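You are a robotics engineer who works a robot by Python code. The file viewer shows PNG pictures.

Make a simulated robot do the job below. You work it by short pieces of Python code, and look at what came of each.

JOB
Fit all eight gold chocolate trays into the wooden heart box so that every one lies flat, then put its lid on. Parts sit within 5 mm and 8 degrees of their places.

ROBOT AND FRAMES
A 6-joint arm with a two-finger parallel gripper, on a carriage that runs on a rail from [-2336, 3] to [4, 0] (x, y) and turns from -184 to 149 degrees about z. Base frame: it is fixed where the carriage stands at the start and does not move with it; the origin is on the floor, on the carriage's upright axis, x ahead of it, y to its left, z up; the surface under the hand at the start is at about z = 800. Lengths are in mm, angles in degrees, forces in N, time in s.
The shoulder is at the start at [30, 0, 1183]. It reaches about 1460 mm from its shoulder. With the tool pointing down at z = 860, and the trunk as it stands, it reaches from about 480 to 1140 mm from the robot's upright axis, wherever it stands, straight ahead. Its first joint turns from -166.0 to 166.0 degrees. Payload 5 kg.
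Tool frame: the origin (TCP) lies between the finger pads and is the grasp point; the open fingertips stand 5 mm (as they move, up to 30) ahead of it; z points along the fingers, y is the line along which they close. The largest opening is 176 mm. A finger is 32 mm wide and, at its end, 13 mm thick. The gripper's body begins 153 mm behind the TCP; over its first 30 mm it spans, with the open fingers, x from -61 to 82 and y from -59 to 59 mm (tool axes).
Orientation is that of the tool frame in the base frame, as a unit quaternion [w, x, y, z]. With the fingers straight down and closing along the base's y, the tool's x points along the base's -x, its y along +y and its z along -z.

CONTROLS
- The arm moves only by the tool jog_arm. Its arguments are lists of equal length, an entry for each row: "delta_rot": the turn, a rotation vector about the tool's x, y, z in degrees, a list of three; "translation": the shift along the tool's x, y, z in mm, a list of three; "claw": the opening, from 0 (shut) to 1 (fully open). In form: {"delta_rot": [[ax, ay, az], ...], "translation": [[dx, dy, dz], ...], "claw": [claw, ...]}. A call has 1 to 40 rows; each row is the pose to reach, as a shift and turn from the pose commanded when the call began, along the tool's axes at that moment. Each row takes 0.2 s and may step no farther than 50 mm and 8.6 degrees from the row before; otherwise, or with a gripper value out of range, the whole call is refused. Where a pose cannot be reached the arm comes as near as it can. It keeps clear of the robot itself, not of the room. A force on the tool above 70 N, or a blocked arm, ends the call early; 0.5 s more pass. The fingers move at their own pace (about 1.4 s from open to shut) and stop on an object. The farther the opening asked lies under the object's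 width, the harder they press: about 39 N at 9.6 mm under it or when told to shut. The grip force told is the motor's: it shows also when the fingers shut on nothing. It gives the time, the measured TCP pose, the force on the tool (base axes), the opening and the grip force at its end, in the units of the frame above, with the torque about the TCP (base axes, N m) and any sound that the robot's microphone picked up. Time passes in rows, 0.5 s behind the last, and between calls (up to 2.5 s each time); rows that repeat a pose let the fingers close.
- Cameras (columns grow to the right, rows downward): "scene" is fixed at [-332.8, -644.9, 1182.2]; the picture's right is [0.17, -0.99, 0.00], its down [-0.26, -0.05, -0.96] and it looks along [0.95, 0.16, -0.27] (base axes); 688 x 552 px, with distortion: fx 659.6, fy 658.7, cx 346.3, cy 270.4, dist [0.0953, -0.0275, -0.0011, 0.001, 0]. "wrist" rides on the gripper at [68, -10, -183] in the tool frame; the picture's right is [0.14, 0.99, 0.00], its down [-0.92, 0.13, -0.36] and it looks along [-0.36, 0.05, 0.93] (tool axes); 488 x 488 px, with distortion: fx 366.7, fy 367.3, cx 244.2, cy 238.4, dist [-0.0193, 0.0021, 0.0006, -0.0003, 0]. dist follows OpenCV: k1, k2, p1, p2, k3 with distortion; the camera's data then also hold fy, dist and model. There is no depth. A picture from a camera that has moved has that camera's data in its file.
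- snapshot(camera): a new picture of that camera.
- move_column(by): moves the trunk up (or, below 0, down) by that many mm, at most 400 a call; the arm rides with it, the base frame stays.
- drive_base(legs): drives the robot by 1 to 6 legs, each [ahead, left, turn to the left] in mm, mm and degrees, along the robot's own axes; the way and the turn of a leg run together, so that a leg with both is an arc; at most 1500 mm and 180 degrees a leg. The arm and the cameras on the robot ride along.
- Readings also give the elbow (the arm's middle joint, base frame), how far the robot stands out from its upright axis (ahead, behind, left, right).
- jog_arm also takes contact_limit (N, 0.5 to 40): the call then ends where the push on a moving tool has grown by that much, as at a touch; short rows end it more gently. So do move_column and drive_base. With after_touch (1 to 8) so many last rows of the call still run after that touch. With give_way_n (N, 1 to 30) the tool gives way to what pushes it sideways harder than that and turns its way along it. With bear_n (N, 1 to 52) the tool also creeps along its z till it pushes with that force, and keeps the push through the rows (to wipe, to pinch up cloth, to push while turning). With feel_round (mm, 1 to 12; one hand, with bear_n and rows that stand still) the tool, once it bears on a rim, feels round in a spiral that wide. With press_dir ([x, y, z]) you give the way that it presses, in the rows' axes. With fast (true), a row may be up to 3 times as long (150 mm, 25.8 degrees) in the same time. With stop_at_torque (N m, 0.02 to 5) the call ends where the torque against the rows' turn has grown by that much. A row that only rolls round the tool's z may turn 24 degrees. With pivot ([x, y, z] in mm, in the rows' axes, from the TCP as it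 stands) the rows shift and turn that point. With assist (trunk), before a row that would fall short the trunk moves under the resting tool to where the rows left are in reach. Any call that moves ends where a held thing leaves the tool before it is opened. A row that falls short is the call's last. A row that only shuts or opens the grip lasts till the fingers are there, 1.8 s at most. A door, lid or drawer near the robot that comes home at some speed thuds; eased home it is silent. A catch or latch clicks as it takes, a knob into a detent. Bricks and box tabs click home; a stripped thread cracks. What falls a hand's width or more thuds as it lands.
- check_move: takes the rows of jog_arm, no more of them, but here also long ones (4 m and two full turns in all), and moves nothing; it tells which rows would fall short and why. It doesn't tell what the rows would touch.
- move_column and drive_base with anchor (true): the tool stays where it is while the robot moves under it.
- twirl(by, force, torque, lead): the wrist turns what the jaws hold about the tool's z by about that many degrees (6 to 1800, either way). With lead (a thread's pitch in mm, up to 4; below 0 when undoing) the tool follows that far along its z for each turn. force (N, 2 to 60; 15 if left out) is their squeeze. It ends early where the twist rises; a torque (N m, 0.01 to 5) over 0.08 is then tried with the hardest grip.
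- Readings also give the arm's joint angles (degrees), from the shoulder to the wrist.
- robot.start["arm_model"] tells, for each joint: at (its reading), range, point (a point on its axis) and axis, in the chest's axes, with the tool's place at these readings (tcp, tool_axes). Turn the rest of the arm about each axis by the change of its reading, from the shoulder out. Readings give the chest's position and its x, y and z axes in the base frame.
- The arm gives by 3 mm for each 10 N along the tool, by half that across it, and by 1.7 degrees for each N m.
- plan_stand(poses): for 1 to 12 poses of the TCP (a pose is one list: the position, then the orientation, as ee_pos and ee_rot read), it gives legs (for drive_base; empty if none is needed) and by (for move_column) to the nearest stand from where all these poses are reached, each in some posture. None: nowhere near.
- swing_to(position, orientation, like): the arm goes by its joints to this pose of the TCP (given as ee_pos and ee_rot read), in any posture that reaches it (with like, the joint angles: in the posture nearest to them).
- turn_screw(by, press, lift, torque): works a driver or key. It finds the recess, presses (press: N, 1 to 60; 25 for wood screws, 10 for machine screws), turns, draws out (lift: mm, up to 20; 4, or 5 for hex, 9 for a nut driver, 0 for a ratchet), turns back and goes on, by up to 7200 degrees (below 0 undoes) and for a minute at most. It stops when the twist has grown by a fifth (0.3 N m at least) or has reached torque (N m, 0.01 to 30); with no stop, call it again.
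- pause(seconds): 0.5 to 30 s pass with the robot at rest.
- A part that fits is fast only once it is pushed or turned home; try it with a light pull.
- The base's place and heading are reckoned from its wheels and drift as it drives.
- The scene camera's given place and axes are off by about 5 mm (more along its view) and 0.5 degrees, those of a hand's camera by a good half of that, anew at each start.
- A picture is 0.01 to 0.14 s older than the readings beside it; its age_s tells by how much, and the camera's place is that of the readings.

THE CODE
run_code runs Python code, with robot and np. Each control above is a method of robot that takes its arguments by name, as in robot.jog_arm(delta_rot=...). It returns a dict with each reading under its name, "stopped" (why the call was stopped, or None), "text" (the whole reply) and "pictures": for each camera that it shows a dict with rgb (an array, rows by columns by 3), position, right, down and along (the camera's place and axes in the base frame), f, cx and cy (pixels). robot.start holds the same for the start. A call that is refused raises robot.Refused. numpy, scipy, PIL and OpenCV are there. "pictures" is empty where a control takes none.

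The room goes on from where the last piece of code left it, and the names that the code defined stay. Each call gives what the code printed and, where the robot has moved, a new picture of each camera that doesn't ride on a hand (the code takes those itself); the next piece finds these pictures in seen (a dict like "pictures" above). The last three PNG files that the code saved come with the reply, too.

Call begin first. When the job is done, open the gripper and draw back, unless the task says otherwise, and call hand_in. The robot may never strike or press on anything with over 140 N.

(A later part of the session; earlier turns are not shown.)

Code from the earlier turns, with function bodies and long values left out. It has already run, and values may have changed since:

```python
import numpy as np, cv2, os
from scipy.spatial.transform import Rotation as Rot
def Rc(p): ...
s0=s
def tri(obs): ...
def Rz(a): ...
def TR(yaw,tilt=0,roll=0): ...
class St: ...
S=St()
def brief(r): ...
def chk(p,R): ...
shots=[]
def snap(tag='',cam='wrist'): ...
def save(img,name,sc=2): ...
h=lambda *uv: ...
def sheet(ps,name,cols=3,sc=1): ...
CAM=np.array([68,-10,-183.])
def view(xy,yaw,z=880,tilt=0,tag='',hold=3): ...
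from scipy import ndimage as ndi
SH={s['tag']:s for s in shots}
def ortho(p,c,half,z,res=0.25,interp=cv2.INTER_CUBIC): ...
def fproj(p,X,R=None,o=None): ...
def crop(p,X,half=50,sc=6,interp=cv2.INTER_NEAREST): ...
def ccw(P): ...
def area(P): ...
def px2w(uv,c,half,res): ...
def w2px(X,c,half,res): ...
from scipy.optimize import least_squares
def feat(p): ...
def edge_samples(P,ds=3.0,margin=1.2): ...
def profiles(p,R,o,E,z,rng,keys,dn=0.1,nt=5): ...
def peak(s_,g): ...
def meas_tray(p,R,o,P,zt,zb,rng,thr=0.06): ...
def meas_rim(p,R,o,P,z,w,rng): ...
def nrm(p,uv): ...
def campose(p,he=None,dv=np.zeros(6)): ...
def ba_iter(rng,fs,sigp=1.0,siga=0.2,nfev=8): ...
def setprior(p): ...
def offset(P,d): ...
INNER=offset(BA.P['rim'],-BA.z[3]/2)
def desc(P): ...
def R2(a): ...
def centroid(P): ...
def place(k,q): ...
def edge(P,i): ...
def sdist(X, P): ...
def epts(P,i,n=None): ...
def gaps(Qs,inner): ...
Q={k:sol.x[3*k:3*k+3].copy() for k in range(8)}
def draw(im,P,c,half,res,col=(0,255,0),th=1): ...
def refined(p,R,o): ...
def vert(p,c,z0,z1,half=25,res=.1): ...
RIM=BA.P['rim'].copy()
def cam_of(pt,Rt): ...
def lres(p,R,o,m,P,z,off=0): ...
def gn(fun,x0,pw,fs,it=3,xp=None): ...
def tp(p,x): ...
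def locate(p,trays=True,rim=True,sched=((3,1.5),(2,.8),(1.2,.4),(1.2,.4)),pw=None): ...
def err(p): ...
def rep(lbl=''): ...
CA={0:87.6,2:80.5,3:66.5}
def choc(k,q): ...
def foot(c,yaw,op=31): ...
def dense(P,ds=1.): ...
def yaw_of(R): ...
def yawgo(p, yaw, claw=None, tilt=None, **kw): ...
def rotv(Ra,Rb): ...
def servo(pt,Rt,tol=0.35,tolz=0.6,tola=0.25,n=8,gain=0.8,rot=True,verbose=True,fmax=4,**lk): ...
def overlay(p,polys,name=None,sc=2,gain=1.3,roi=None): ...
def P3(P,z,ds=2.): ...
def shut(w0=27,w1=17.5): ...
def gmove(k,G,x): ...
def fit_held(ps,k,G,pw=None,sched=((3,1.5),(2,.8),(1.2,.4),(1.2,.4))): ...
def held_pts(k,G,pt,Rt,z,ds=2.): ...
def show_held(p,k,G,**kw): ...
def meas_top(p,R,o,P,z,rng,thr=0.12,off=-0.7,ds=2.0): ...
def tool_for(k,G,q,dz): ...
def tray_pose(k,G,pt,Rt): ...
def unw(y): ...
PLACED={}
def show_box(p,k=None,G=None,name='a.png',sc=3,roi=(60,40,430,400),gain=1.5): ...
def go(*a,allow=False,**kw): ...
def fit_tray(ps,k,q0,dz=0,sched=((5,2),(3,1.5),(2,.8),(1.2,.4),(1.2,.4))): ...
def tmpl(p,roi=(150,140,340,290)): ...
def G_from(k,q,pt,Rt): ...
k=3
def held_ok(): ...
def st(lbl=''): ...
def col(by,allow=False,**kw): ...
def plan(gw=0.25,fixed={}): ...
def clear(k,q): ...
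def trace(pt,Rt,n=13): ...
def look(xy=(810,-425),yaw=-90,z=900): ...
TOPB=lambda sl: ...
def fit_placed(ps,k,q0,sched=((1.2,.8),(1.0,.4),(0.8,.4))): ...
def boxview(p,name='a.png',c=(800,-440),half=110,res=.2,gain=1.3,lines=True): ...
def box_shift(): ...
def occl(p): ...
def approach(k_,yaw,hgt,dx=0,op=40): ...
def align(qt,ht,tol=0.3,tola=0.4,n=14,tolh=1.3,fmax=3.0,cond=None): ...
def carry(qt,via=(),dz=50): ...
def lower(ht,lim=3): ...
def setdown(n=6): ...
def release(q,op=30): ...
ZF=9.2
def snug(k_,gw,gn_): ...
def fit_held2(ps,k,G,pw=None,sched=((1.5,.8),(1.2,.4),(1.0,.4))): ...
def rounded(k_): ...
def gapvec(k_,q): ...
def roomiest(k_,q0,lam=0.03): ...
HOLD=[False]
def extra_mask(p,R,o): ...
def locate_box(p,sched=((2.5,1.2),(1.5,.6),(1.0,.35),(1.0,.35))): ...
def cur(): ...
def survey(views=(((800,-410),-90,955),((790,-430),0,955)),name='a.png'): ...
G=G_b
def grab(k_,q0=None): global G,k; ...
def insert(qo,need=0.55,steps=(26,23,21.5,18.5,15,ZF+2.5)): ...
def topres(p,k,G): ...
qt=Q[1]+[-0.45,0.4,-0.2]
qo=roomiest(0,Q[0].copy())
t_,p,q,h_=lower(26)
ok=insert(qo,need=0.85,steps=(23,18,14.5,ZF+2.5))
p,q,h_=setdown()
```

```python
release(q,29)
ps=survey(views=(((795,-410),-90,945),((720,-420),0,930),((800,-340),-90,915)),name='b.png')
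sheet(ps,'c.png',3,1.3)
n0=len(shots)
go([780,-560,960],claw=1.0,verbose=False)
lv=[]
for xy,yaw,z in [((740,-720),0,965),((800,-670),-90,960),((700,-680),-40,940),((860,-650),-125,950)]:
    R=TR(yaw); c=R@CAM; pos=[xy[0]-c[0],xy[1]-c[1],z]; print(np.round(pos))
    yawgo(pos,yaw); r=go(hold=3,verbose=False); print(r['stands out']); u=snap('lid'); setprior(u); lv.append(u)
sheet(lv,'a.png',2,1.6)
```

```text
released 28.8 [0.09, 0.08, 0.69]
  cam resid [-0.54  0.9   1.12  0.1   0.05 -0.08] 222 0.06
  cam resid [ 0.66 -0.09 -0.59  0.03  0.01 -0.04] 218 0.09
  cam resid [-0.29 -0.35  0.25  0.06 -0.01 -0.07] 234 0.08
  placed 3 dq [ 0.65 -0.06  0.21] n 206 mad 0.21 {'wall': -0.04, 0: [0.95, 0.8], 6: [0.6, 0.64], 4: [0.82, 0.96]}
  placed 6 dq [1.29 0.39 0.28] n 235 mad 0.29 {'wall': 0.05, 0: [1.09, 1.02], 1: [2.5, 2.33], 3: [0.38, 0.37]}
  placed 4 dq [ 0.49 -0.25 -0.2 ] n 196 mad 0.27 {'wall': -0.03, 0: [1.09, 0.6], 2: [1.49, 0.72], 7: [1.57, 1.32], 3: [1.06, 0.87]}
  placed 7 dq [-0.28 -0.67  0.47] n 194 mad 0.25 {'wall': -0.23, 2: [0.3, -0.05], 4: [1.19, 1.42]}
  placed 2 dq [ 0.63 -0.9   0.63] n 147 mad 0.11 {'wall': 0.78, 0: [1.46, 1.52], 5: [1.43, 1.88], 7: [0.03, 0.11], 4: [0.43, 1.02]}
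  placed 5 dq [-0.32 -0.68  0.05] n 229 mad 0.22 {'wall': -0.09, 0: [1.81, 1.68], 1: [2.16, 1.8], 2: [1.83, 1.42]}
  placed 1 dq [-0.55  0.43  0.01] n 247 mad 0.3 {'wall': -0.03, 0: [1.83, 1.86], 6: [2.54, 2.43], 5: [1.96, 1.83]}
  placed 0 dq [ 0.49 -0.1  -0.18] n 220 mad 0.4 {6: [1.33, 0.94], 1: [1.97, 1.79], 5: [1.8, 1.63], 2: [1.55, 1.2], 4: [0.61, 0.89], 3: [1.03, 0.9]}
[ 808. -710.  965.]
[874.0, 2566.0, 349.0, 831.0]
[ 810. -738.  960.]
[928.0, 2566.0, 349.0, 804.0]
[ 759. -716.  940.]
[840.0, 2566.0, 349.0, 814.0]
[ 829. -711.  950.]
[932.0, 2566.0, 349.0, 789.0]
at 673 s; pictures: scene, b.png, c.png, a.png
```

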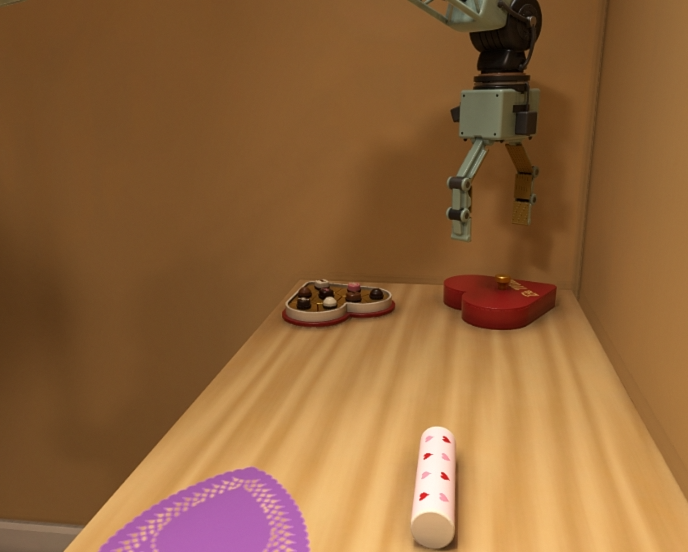

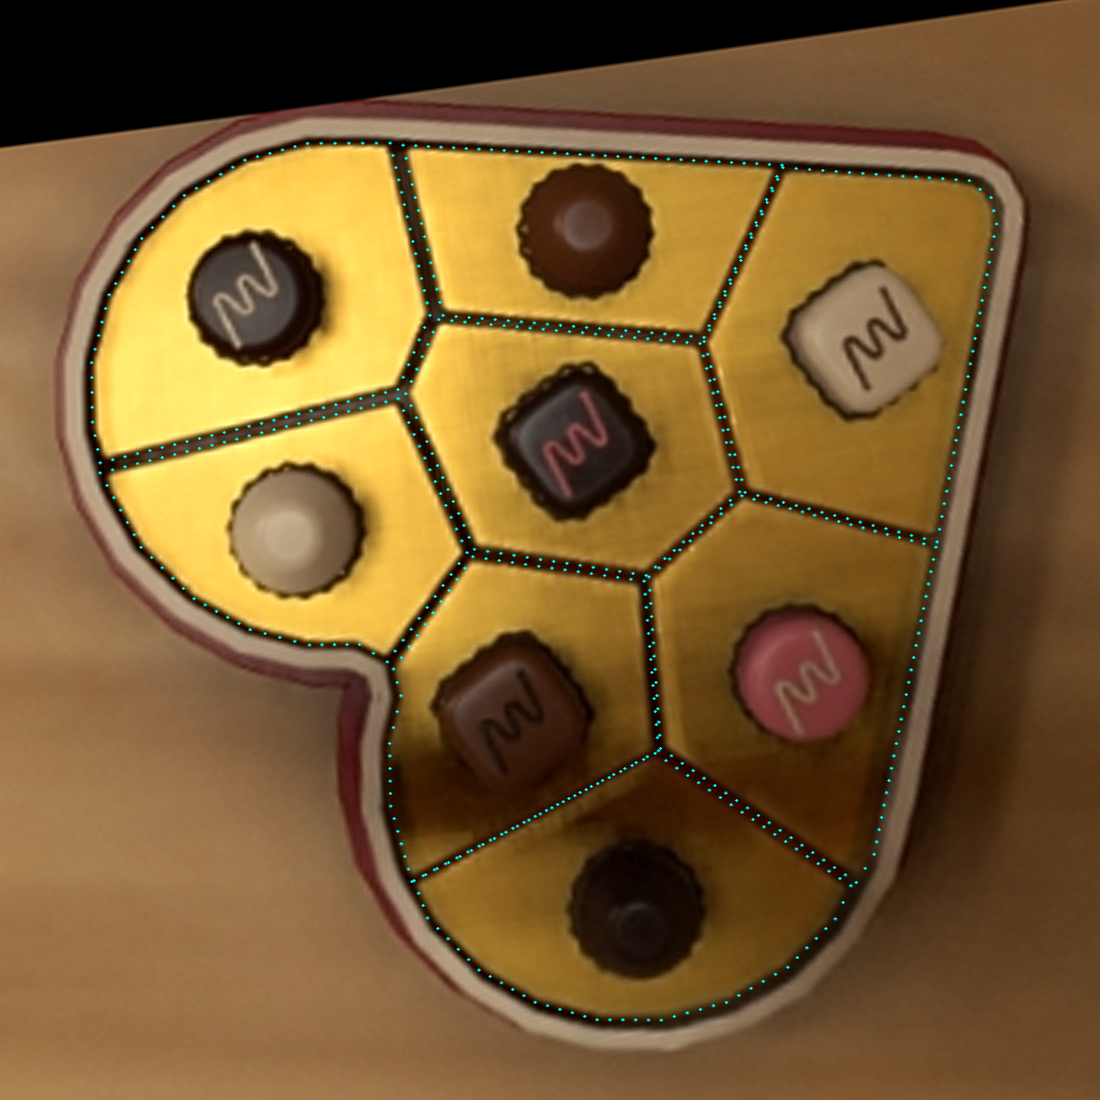

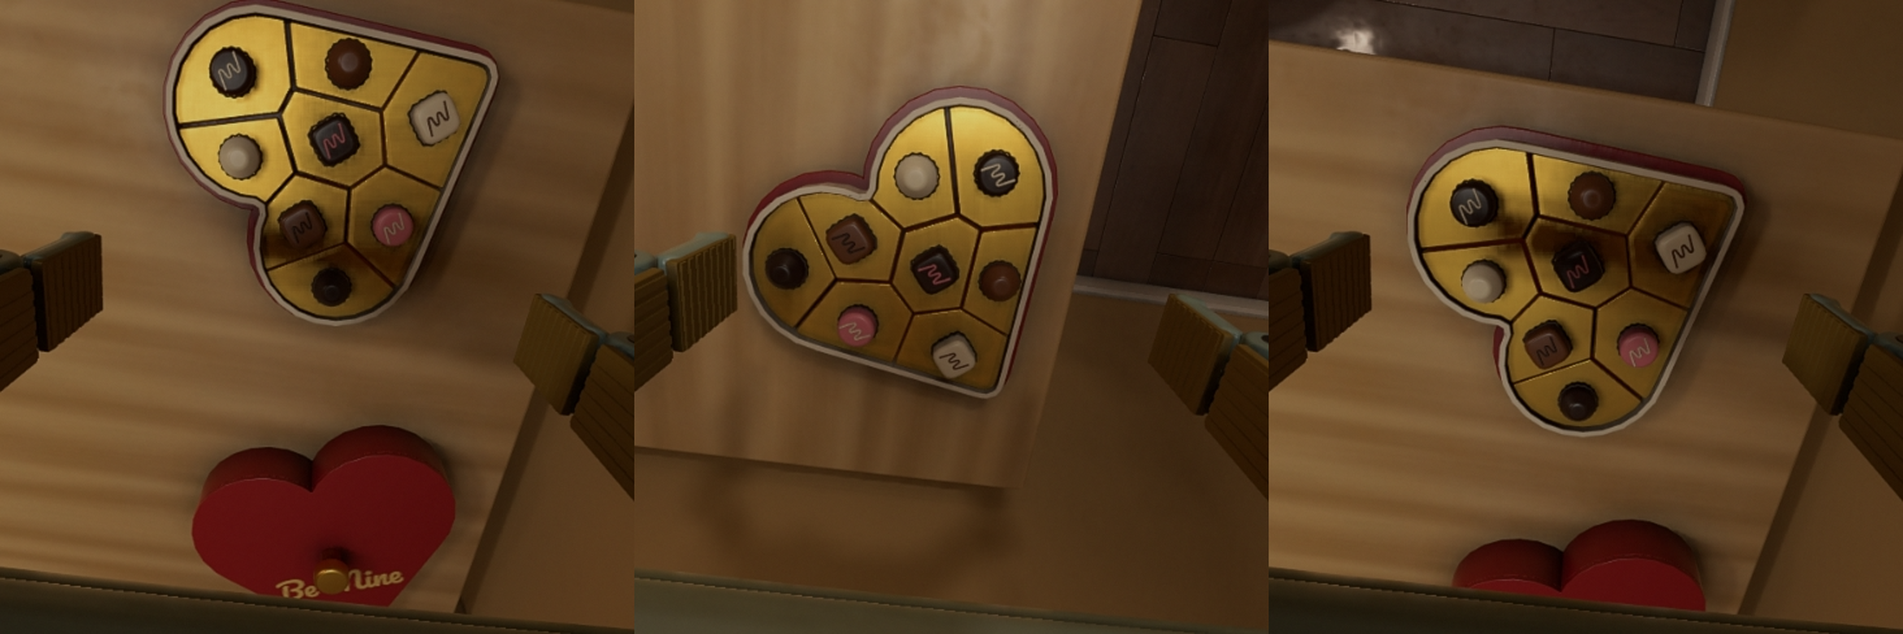

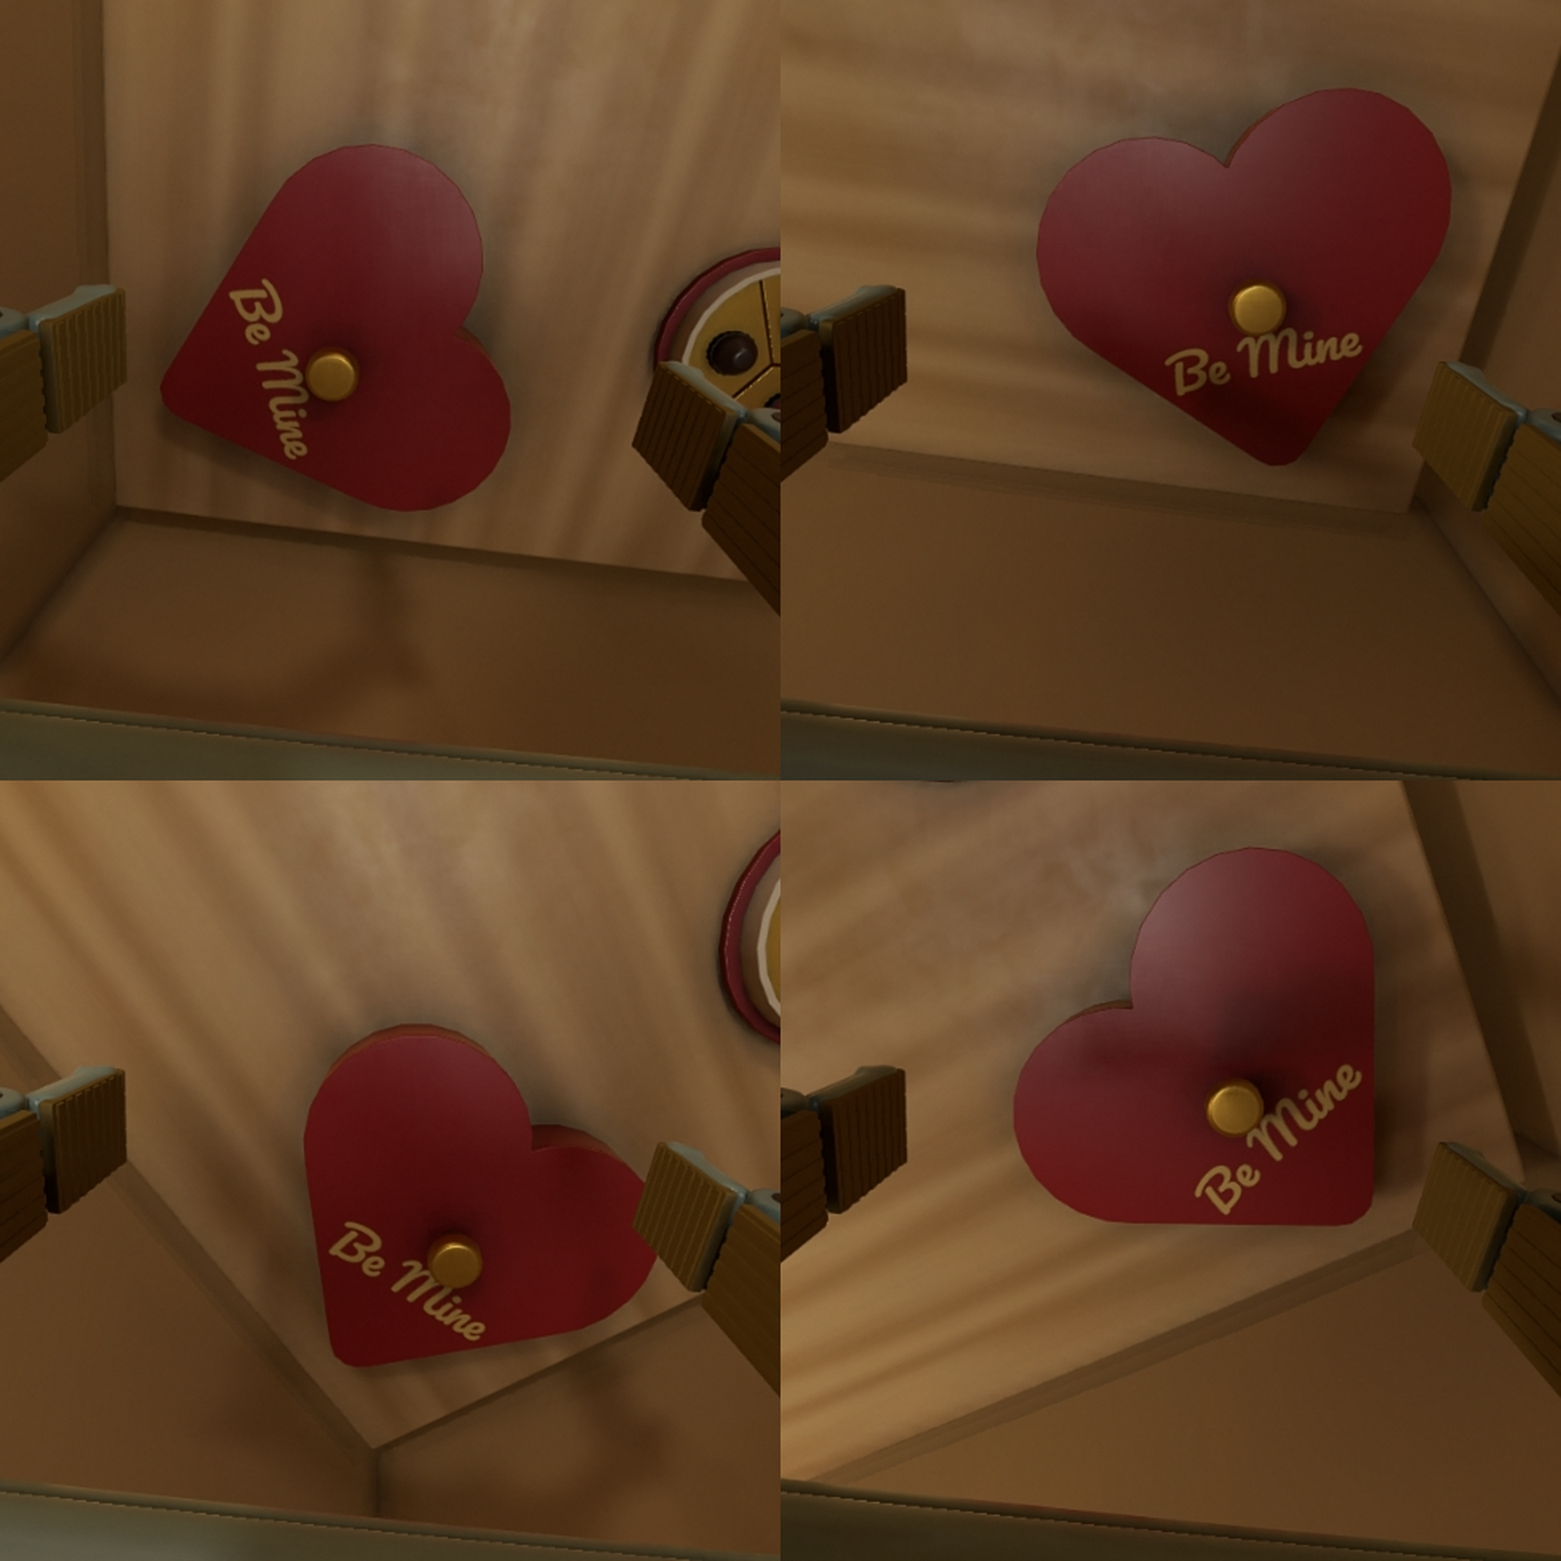

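```python
def red(p):
    F=feat(p)
    if 'red' not in F:
        im=p['rgb'].astype(np.float32); F['red']=((im[...,1]+3)/(im[...,0]+6)).astype(np.float32)
def meas_lid(p,R,o,P,zt,zb,rng,thr=0.06):
    red(p); E=edge_samples(P,4.0); near=np.sum((o[:2]-E[:,1:3])*E[:,3:5],1)>0; z=np.where(near,zb,zt)
    s_,(f,),bad=profiles(p,R,o,E,z,rng+1,['red'])
    g=ndi.gaussian_filter1d(f,4,axis=1,order=1)*10
    d,v,ok=peak(s_[10:-10],g[:,10:-10]); ok&=~bad&(v>thr)
    X=np.c_[E[:,1:3]+E[:,3:5]*d[:,None],z]
    return dict(e=E[ok,0].astype(int),uv=fproj(p,X,R,o)[ok],near=near[ok],d=d[ok],xy=E[ok,1:3])
CB=centroid(INNER); print('box centre',CB)
def outer(d):
    P=offset(RIM,d)
    # sharp notch: intersect the two flanks
    a0,a1=P[11],P[12]; b0,b1=P[15],P[14]; 
    a0,a1=edge(P,11); b0,b1=edge(P,14); t=np.linalg.solve(np.c_[a1-a0,b0-b1],b0-a0); N=a0+(a1-a0)*t[0]
    return np.vstack([P[:12],N,P[15:]])
def lidpoly(x): return (outer(x[3])-CB)@R2(x[2]).T+x[:2]
for u in lv: refined(u,*cam_of(u['cmd_p'],u['cmd_R']))
kn=[(331,377),(1258-780.8,310),(455,1266-780.8),(1233-780.8,1109-780.8)]
X,e=tri([(u,(np.array(a)+.5)/1.6-.5) for u,a in zip(lv,kn)]); print('knob top',X.round(1),np.round(e,1).tolist())
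nt=[(459,329),(1228-780.8,167),(532,1150-780.8),(1132-780.8,1008-780.8)]
Xn,e=tri([(u,(np.array(a)+.5)/1.6-.5) for u,a in zip(lv,nt)]); print('notch',Xn.round(1),np.round(e,1).tolist())
ang=np.degrees(np.arctan2(*(X-Xn)[1::-1])-np.arctan2(*(CB-outer(6)[12])[::-1])); print(ang,np.linalg.norm((X-Xn)[:2]),np.linalg.norm(CB-outer(6)[12]))
xl=np.r_[X[:2],ang,6.0,Xn[2]]
sheet([overlay(u,[(P3(lidpoly(xl),xl[4],4),(0,255,0))],None,2) for u in lv],'a.png',2,.8)
```

```text
box centre [ 804.51913234 -433.09899538]
knob top [ 849.1 -735.2  865. ] [[-0.6, -0.2], [0.8, -1.5], [1.0, -1.0], [0.9, 2.3]]
notch [ 824.6 -673.   839.3] [[-3.6, 2.6], [-0.4, -2.3], [0.7, -1.8], [-1.3, 0.9]]
-106.42270349708393 66.83155734261045 54.71221835508099
at 673 s; pictures: a.png
```

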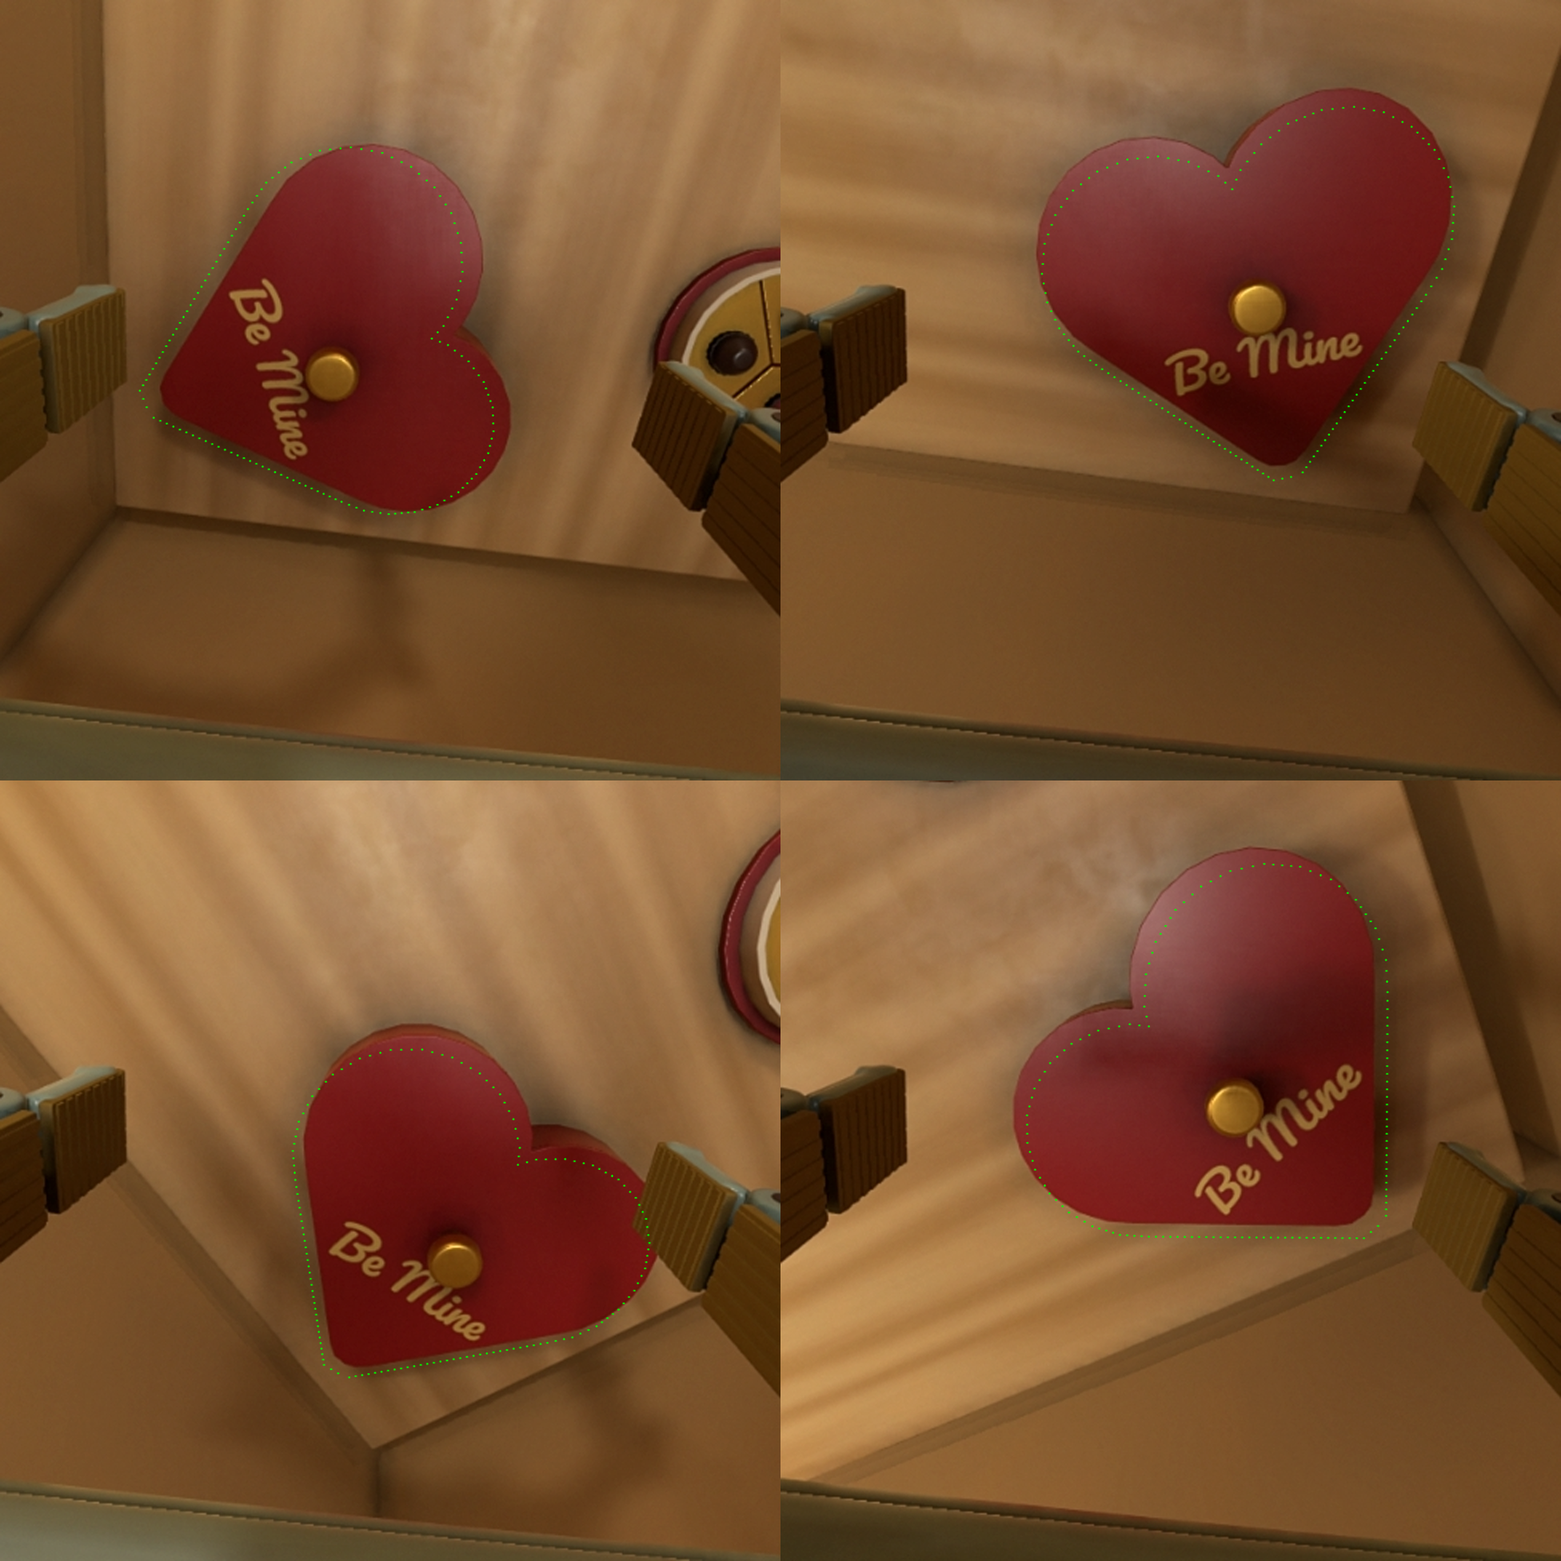

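```python
xl[:2]=X[:2]+12*(Xn-X)[:2]/66.8
old=[SH[t] for t in ('ov2','N4_0','N4_-45','B_-90a','T5_-90')]+[ps[0]]
def lid_ba(views,fixed,xl,sched=((5,2),(3,1.2),(2,.6),(1.5,.4),(1.5,.4))):
    n=len(views); x=np.r_[xl,np.zeros(6*n)]; xp=x.copy(); pw=np.r_[[.05]*5,np.tile([1/.55]*3+[1/.11,1/.11,1/.07],n)]
    cams=lambda x:[cam_of(*tp(u,x[5+6*i:11+6*i])) for i,u in enumerate(views)]+[(Rc(u),u['position']) for u in fixed]
    for rng,fs in sched:
        P=lidpoly(x); M=[]
        for u,(R,o) in zip(views+fixed,cams(x)):
            m=meas_lid(u,R,o,P,x[4],800.3,rng); m['ray']=nrm(u,m['uv']); M.append(m)
        def parts(x):
            P=lidpoly(x); return [lres(u,R,o,m,P,np.where(m['near'],800.3,x[4])) for u,m,(R,o) in zip(views+fixed,M,cams(x))]
        x,r,cov=gn(lambda x:np.concatenate(parts(x)),x,pw,fs,xp=xp)
    print(x[:5].round(2),np.sqrt(np.diag(cov))[:5].round(2),[(len(a),np.median(np.abs(a)).round(2).item()) for a in parts(x)]); print(x[5:].reshape(-1,6).round(2))
    for u,c in zip(views,cams(x)): refined(u,*c)
    return x[:5],M,parts(x)
xl,M,pr=lid_ba(lv,old,xl)
e=np.concatenate([m['e'] for m in M[:4]]); r_=np.concatenate(pr[:4]); print({int(i):round(float(np.median(r_[e==i])),2) for i in np.unique(e)})
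X,e=tri([(u,(np.array(a)+.5)/1.6-.5) for u,a in zip(lv,kn)]); print('knob top',X.round(1),np.round(e,1).tolist())
sheet([overlay(u,[(P3(lidpoly(xl),xl[4],4),(0,255,0))],None,2) for u in lv],'a.png',2,.8)
sheet([np.clip(crop(u,[*X[:2],855],35,8,cv2.INTER_CUBIC)*1.6,0,255).astype(np.uint8) for u in (s0,ps[0],SH['ov2'])],'b.png',3)
```

```text
[ 846.49 -726.82 -106.7     7.01  835.27] [0.06 0.05 0.03 0.05 0.11] [(134, 0.17), (135, 0.12), (118, 0.13), (134, 0.12), (84, 0.24), (124, 0.25), (58, 0.51), (50, 0.27), (43, 0.12), (85, 0.29)]
[[-0.39 -1.49 -0.1  -0.05  0.08  0.01]
 [ 0.47  0.55 -0.31  0.09 -0.03  0.05]
 [-0.81  0.26 -0.77  0.09  0.19 -0.03]
 [ 0.55 -0.47  0.89 -0.04  0.02 -0.03]]
{0: 0.04, 1: -0.05, 2: -0.04, 3: -0.25, 4: -0.27, 5: -0.4, 6: -0.31, 7: -0.2, 8: -0.09, 9: 0.06, 10: 0.27, 11: 0.44, 12: 0.06, 13: -0.0, 14: -0.17, 15: -0.03, 16: 0.07, 17: 0.11, 18: 0.21, 19: 0.26, 20: 0.17, 21: 0.16, 22: 0.11, 23: -0.01, 24: -0.06, 25: -0.1, 26: -0.12, 27: 0.03, 28: 0.08, 29: 0.16}
knob top [ 849.8 -736.2  861.3] [[0.4, -0.2], [0.1, -0.4], [0.3, -0.3], [0.8, 1.0]]
at 673 s; pictures: a.png, b.png
```

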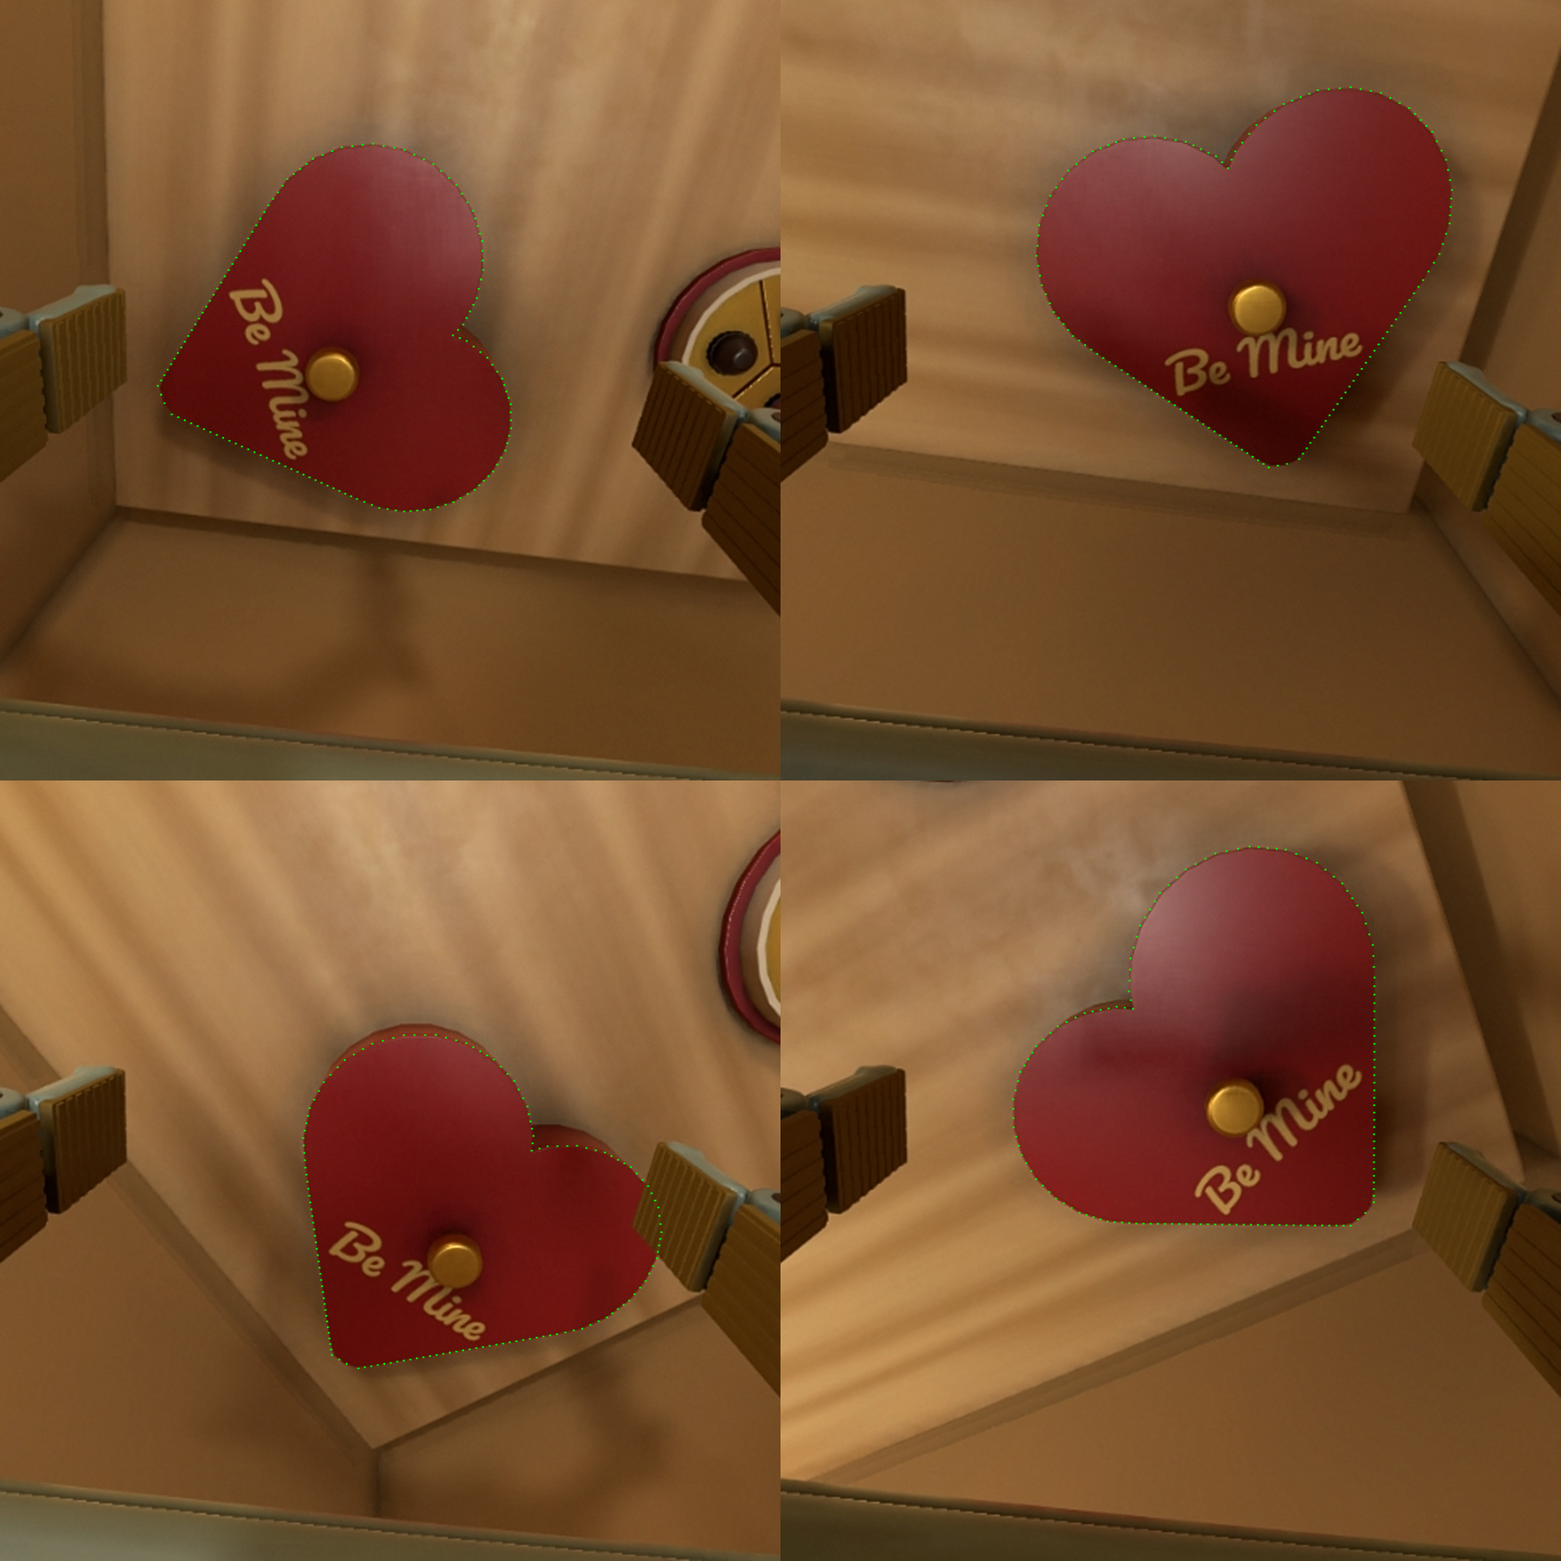

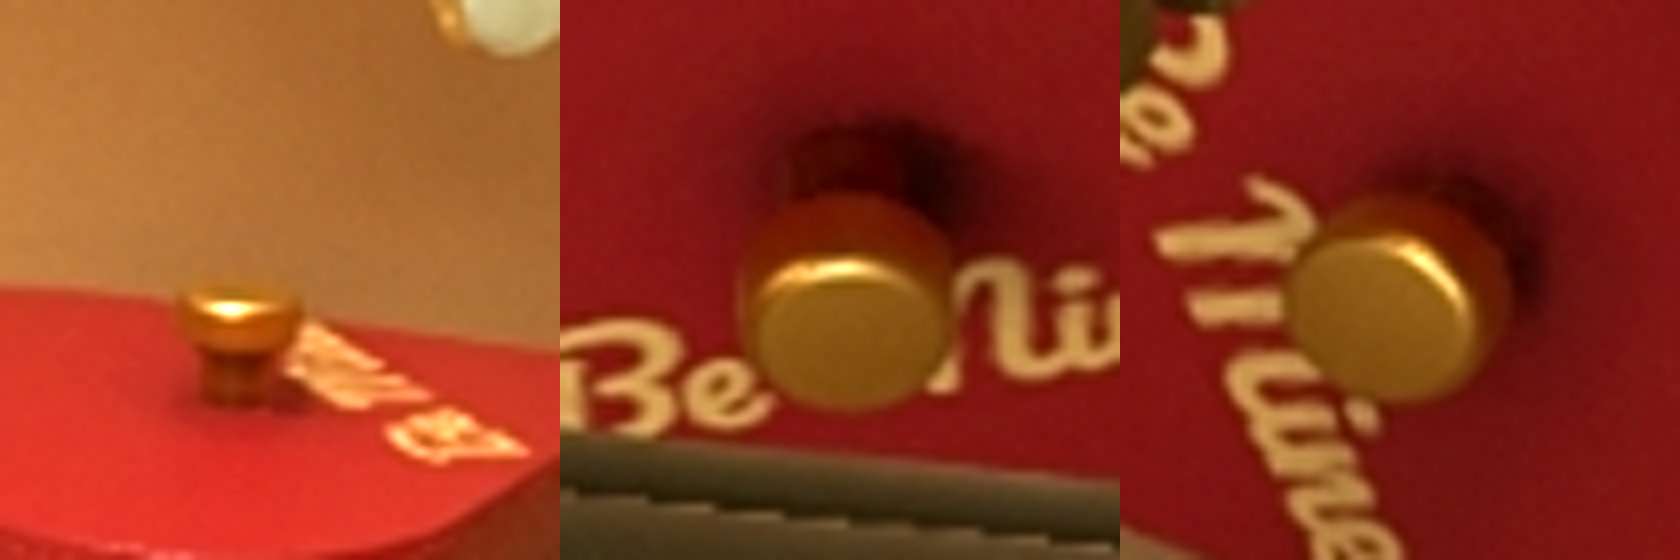

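```python
LID=lidpoly(xl); ZL=xl[4]; KN=X[:2].copy(); DY=-xl[2]
KT=CB+R2(DY)@(KN-xl[:2]); print('knob target',KT)
YP=-160.6; YT=YP+DY
go([800,-600,950],verbose=False)
yawgo([*KT,940],YT,claw=27/176)
HOLD[0]=False; refs=[]
for z in (922,899):
    go([*KT,z],hold=3,verbose=False); u=locate_box(snap('ref')); refs.append(u); print(u['tcp'].round(2),u['n'],u['mad'].round(2),u['x'].round(2))
LT=outer(xl[3])
sheet([overlay(u,[(P3(LT,ZL+u['tcp'][2]-872,4),(0,255,0))],None,2) for u in refs],'a.png',2)
go([*KT,940],verbose=False)
```

```text
knob target [ 812.54650857 -427.22611529]
[ 810.23 -427.96  923.22] 364 0.11 [-0.67  0.14  0.62  0.04  0.07 -0.05]
[ 809.64 -426.51  902.03] 349 0.1 [-0.36  0.19  0.73  0.04  0.07 -0.04]
at 680 s; pictures: scene, a.png
```

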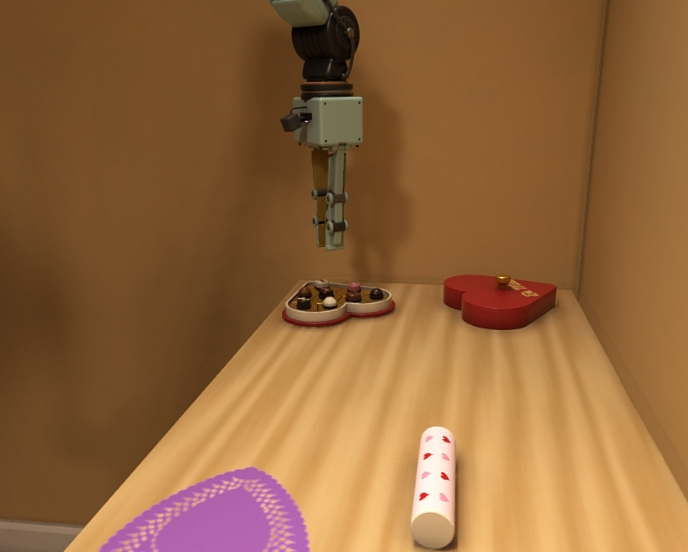

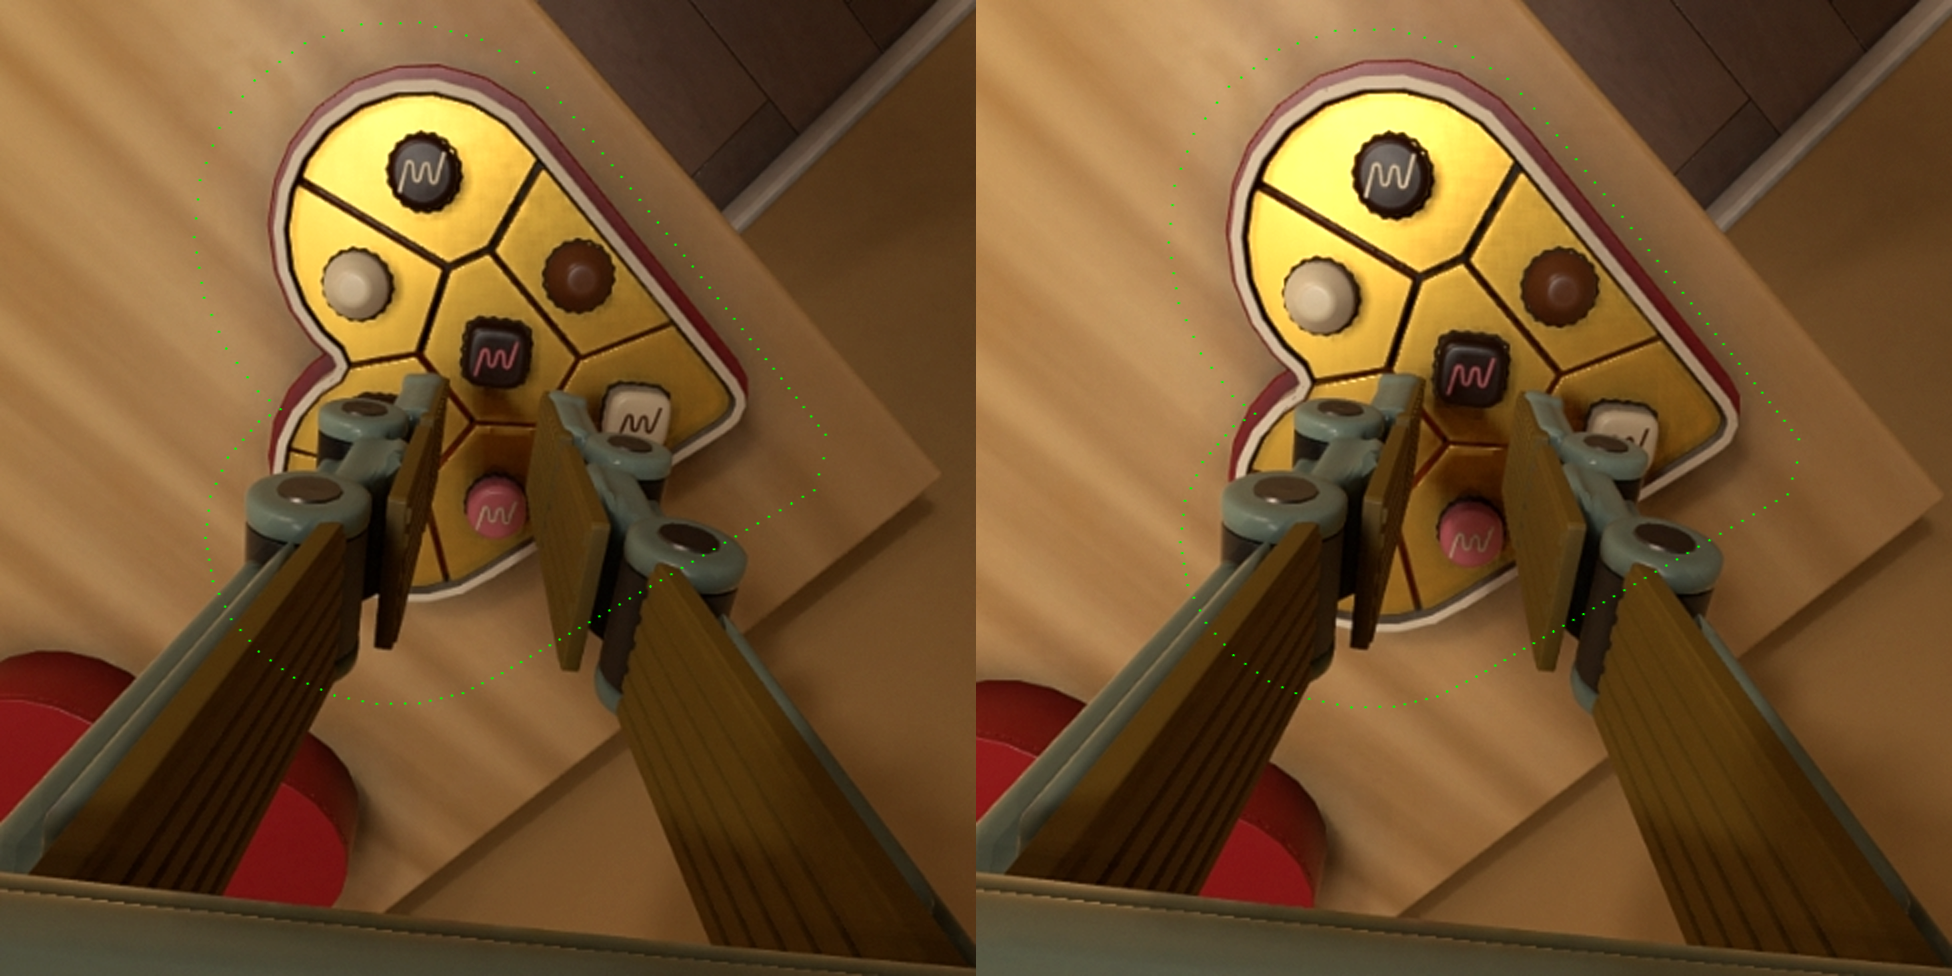

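```python
TB=np.array([(690,-680),(990,-680),(990,-320),(690,-320)],float)
def meas_table(p,R,o,P,rng):
    E=edge_samples(P,6.0,4.0); E=E[np.isin(E[:,0],[1,2])]
    s_,(f,),bad=profiles(p,R,o,E,np.full(len(E),799.),rng+1,['R'])
    g=-ndi.gaussian_filter1d(f,4,axis=1,order=1)*10/(ndi.maximum_filter1d(f,30,axis=1)+5)
    d,v,ok=peak(s_[10:-10],g[:,10:-10]); ok&=~bad&(v>0.04)
    X=np.c_[E[:,1:3]+E[:,3:5]*d[:,None],np.full(len(E),799.)]
    return dict(e=E[ok,0].astype(int),uv=fproj(p,X,R,o)[ok],d=d[ok],X=X[ok],v=v[ok])
for rng in (8,2.5):
    ms=[meas_table(u,Rc(u),u['position'],TB,rng) for u in refs]; Xs=np.vstack([m['X'] for m in ms]); es=np.concatenate([m['e'] for m in ms])
    def rfit(a,b):
        return least_squares(lambda c:c[0]+c[1]*a-b,[np.median(b),0],loss='cauchy',f_scale=.3).x
    c1=rfit(Xs[es==1,1]+320,Xs[es==1,0]); c2=rfit(Xs[es==2,0]-990,Xs[es==2,1]); print(c1,c2)
    TB=np.array([(690,-680),(c1[0]+c1[1]*-360,-680),(c1[0],c2[0]),(690,c2[0]+c2[1]*-300)])
for u in refs:
    m=meas_table(u,Rc(u),u['position'],TB,2); print([(e_,(m['e']==e_).sum().item(),np.median(m['d'][m['e']==e_]).round(2).item(),np.std(m['d'][m['e']==e_]).round(2).item()) for e_ in (1,2)])
def locate_gen(p,getM,sched=((3,1.5),(2,.7),(1.3,.4),(1.3,.4)),pw=None):
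    setprior(p); x=np.zeros(6); pw=np.array([1/.6]*3+[1/.11,1/.11,1/.09]) if pw is None else pw
    for rng,fs in sched:
        R,o=cam_of(*tp(p,x)); M=getM(p,R,o,rng)
        for a in M: a[0]['ray']=nrm(p,a[0]['uv'])
        def fun(x):
            R,o=cam_of(*tp(p,x)); return np.concatenate([a[4]*lres(p,R,o,*a[:4]) for a in M])
        x,r,cov=gn(fun,x,pw,fs)
    p['tcp'],p['Rt']=tp(p,x); p['x']=x; p['n']=len(r); p['mad']=np.median(np.abs(r)); p['sd']=np.sqrt(np.diag(cov)); refined(p,*cam_of(p['tcp'],p['Rt'])); return p
def lidM(p,R,o,rng):
    m=meas_lid(p,R,o,LID,ZL,800.3,rng); return [(m,LID,np.where(m['near'],800.3,ZL),0,1.0)]
print(chk([*KN,872],TR(YP)))
yawgo([820,-620,935],-110,claw=46/176)
yawgo([*KN,925],YP); print(S.last['stands out'],S.last['joint angles'],S.last['trunk travel left (down, up)'])
go([*KN,902],hold=2,verbose=False)
for i in range(6):
    u=locate_gen(snap('lidg'),lidM); e=np.r_[KN,902]-u['tcp']; print(e.round(2),rotv(u['Rt'],TR(YP)).round(2),u['n'],u['mad'].round(2))
    if np.linalg.norm(e[:2])<0.5: break
    ea=rotv(TR(YP),u['Rt']); go(S.p+e*0.8,Rot.from_rotvec(np.radians(np.where(np.abs(ea)>.25,ea*.7,0))).as_matrix()@S.R,hold=2,verbose=False)
a_=np.radians(np.arange(0,360,12)); circ=np.c_[KN+14*np.c_[np.cos(a_),np.sin(a_)],np.full(len(a_),859)]
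overlay(u,[(P3(LID,ZL,4),(0,255,0)),(circ,(0,255,255))],'a.png',2);
```

```text
[9.91153630e+02 2.14881413e-03] [-3.22527923e+02 -5.40883208e-03]
[9.91146050e+02 2.14331966e-03] [-3.22491035e+02 -5.16136170e-03]
[(1, 42, 0.05, 0.2), (2, 41, -0.03, 0.18)]
[(1, 37, -0.04, 0.19), (2, 40, 0.04, 0.16)]
every row is in reach
[935.0, 2566.0, 349.0, 807.0] [41.9, 73.6, 0.0, 29.6, -0.1, 76.9, 118.7] [-150.0, 200.0]
[ 0.17  1.28 -0.57] [-0.06  0.06  0.09] 98 0.2
[ 0.07 -0.63  0.07] [-0.1   0.03  0.04] 99 0.22
[ 1.44  0.48 -0.77] [-0.14 -0.    0.04] 99 0.24
[0.31 0.48 0.25] [-0.08  0.01  0.07] 99 0.25
[ 0.61 -0.66  0.56] [-0.14  0.    0.06] 100 0.22
[-0.53 -0.84 -0.74] [-0.21  0.01  0.05] 99 0.22
at 689 s; pictures: scene, a.png
```

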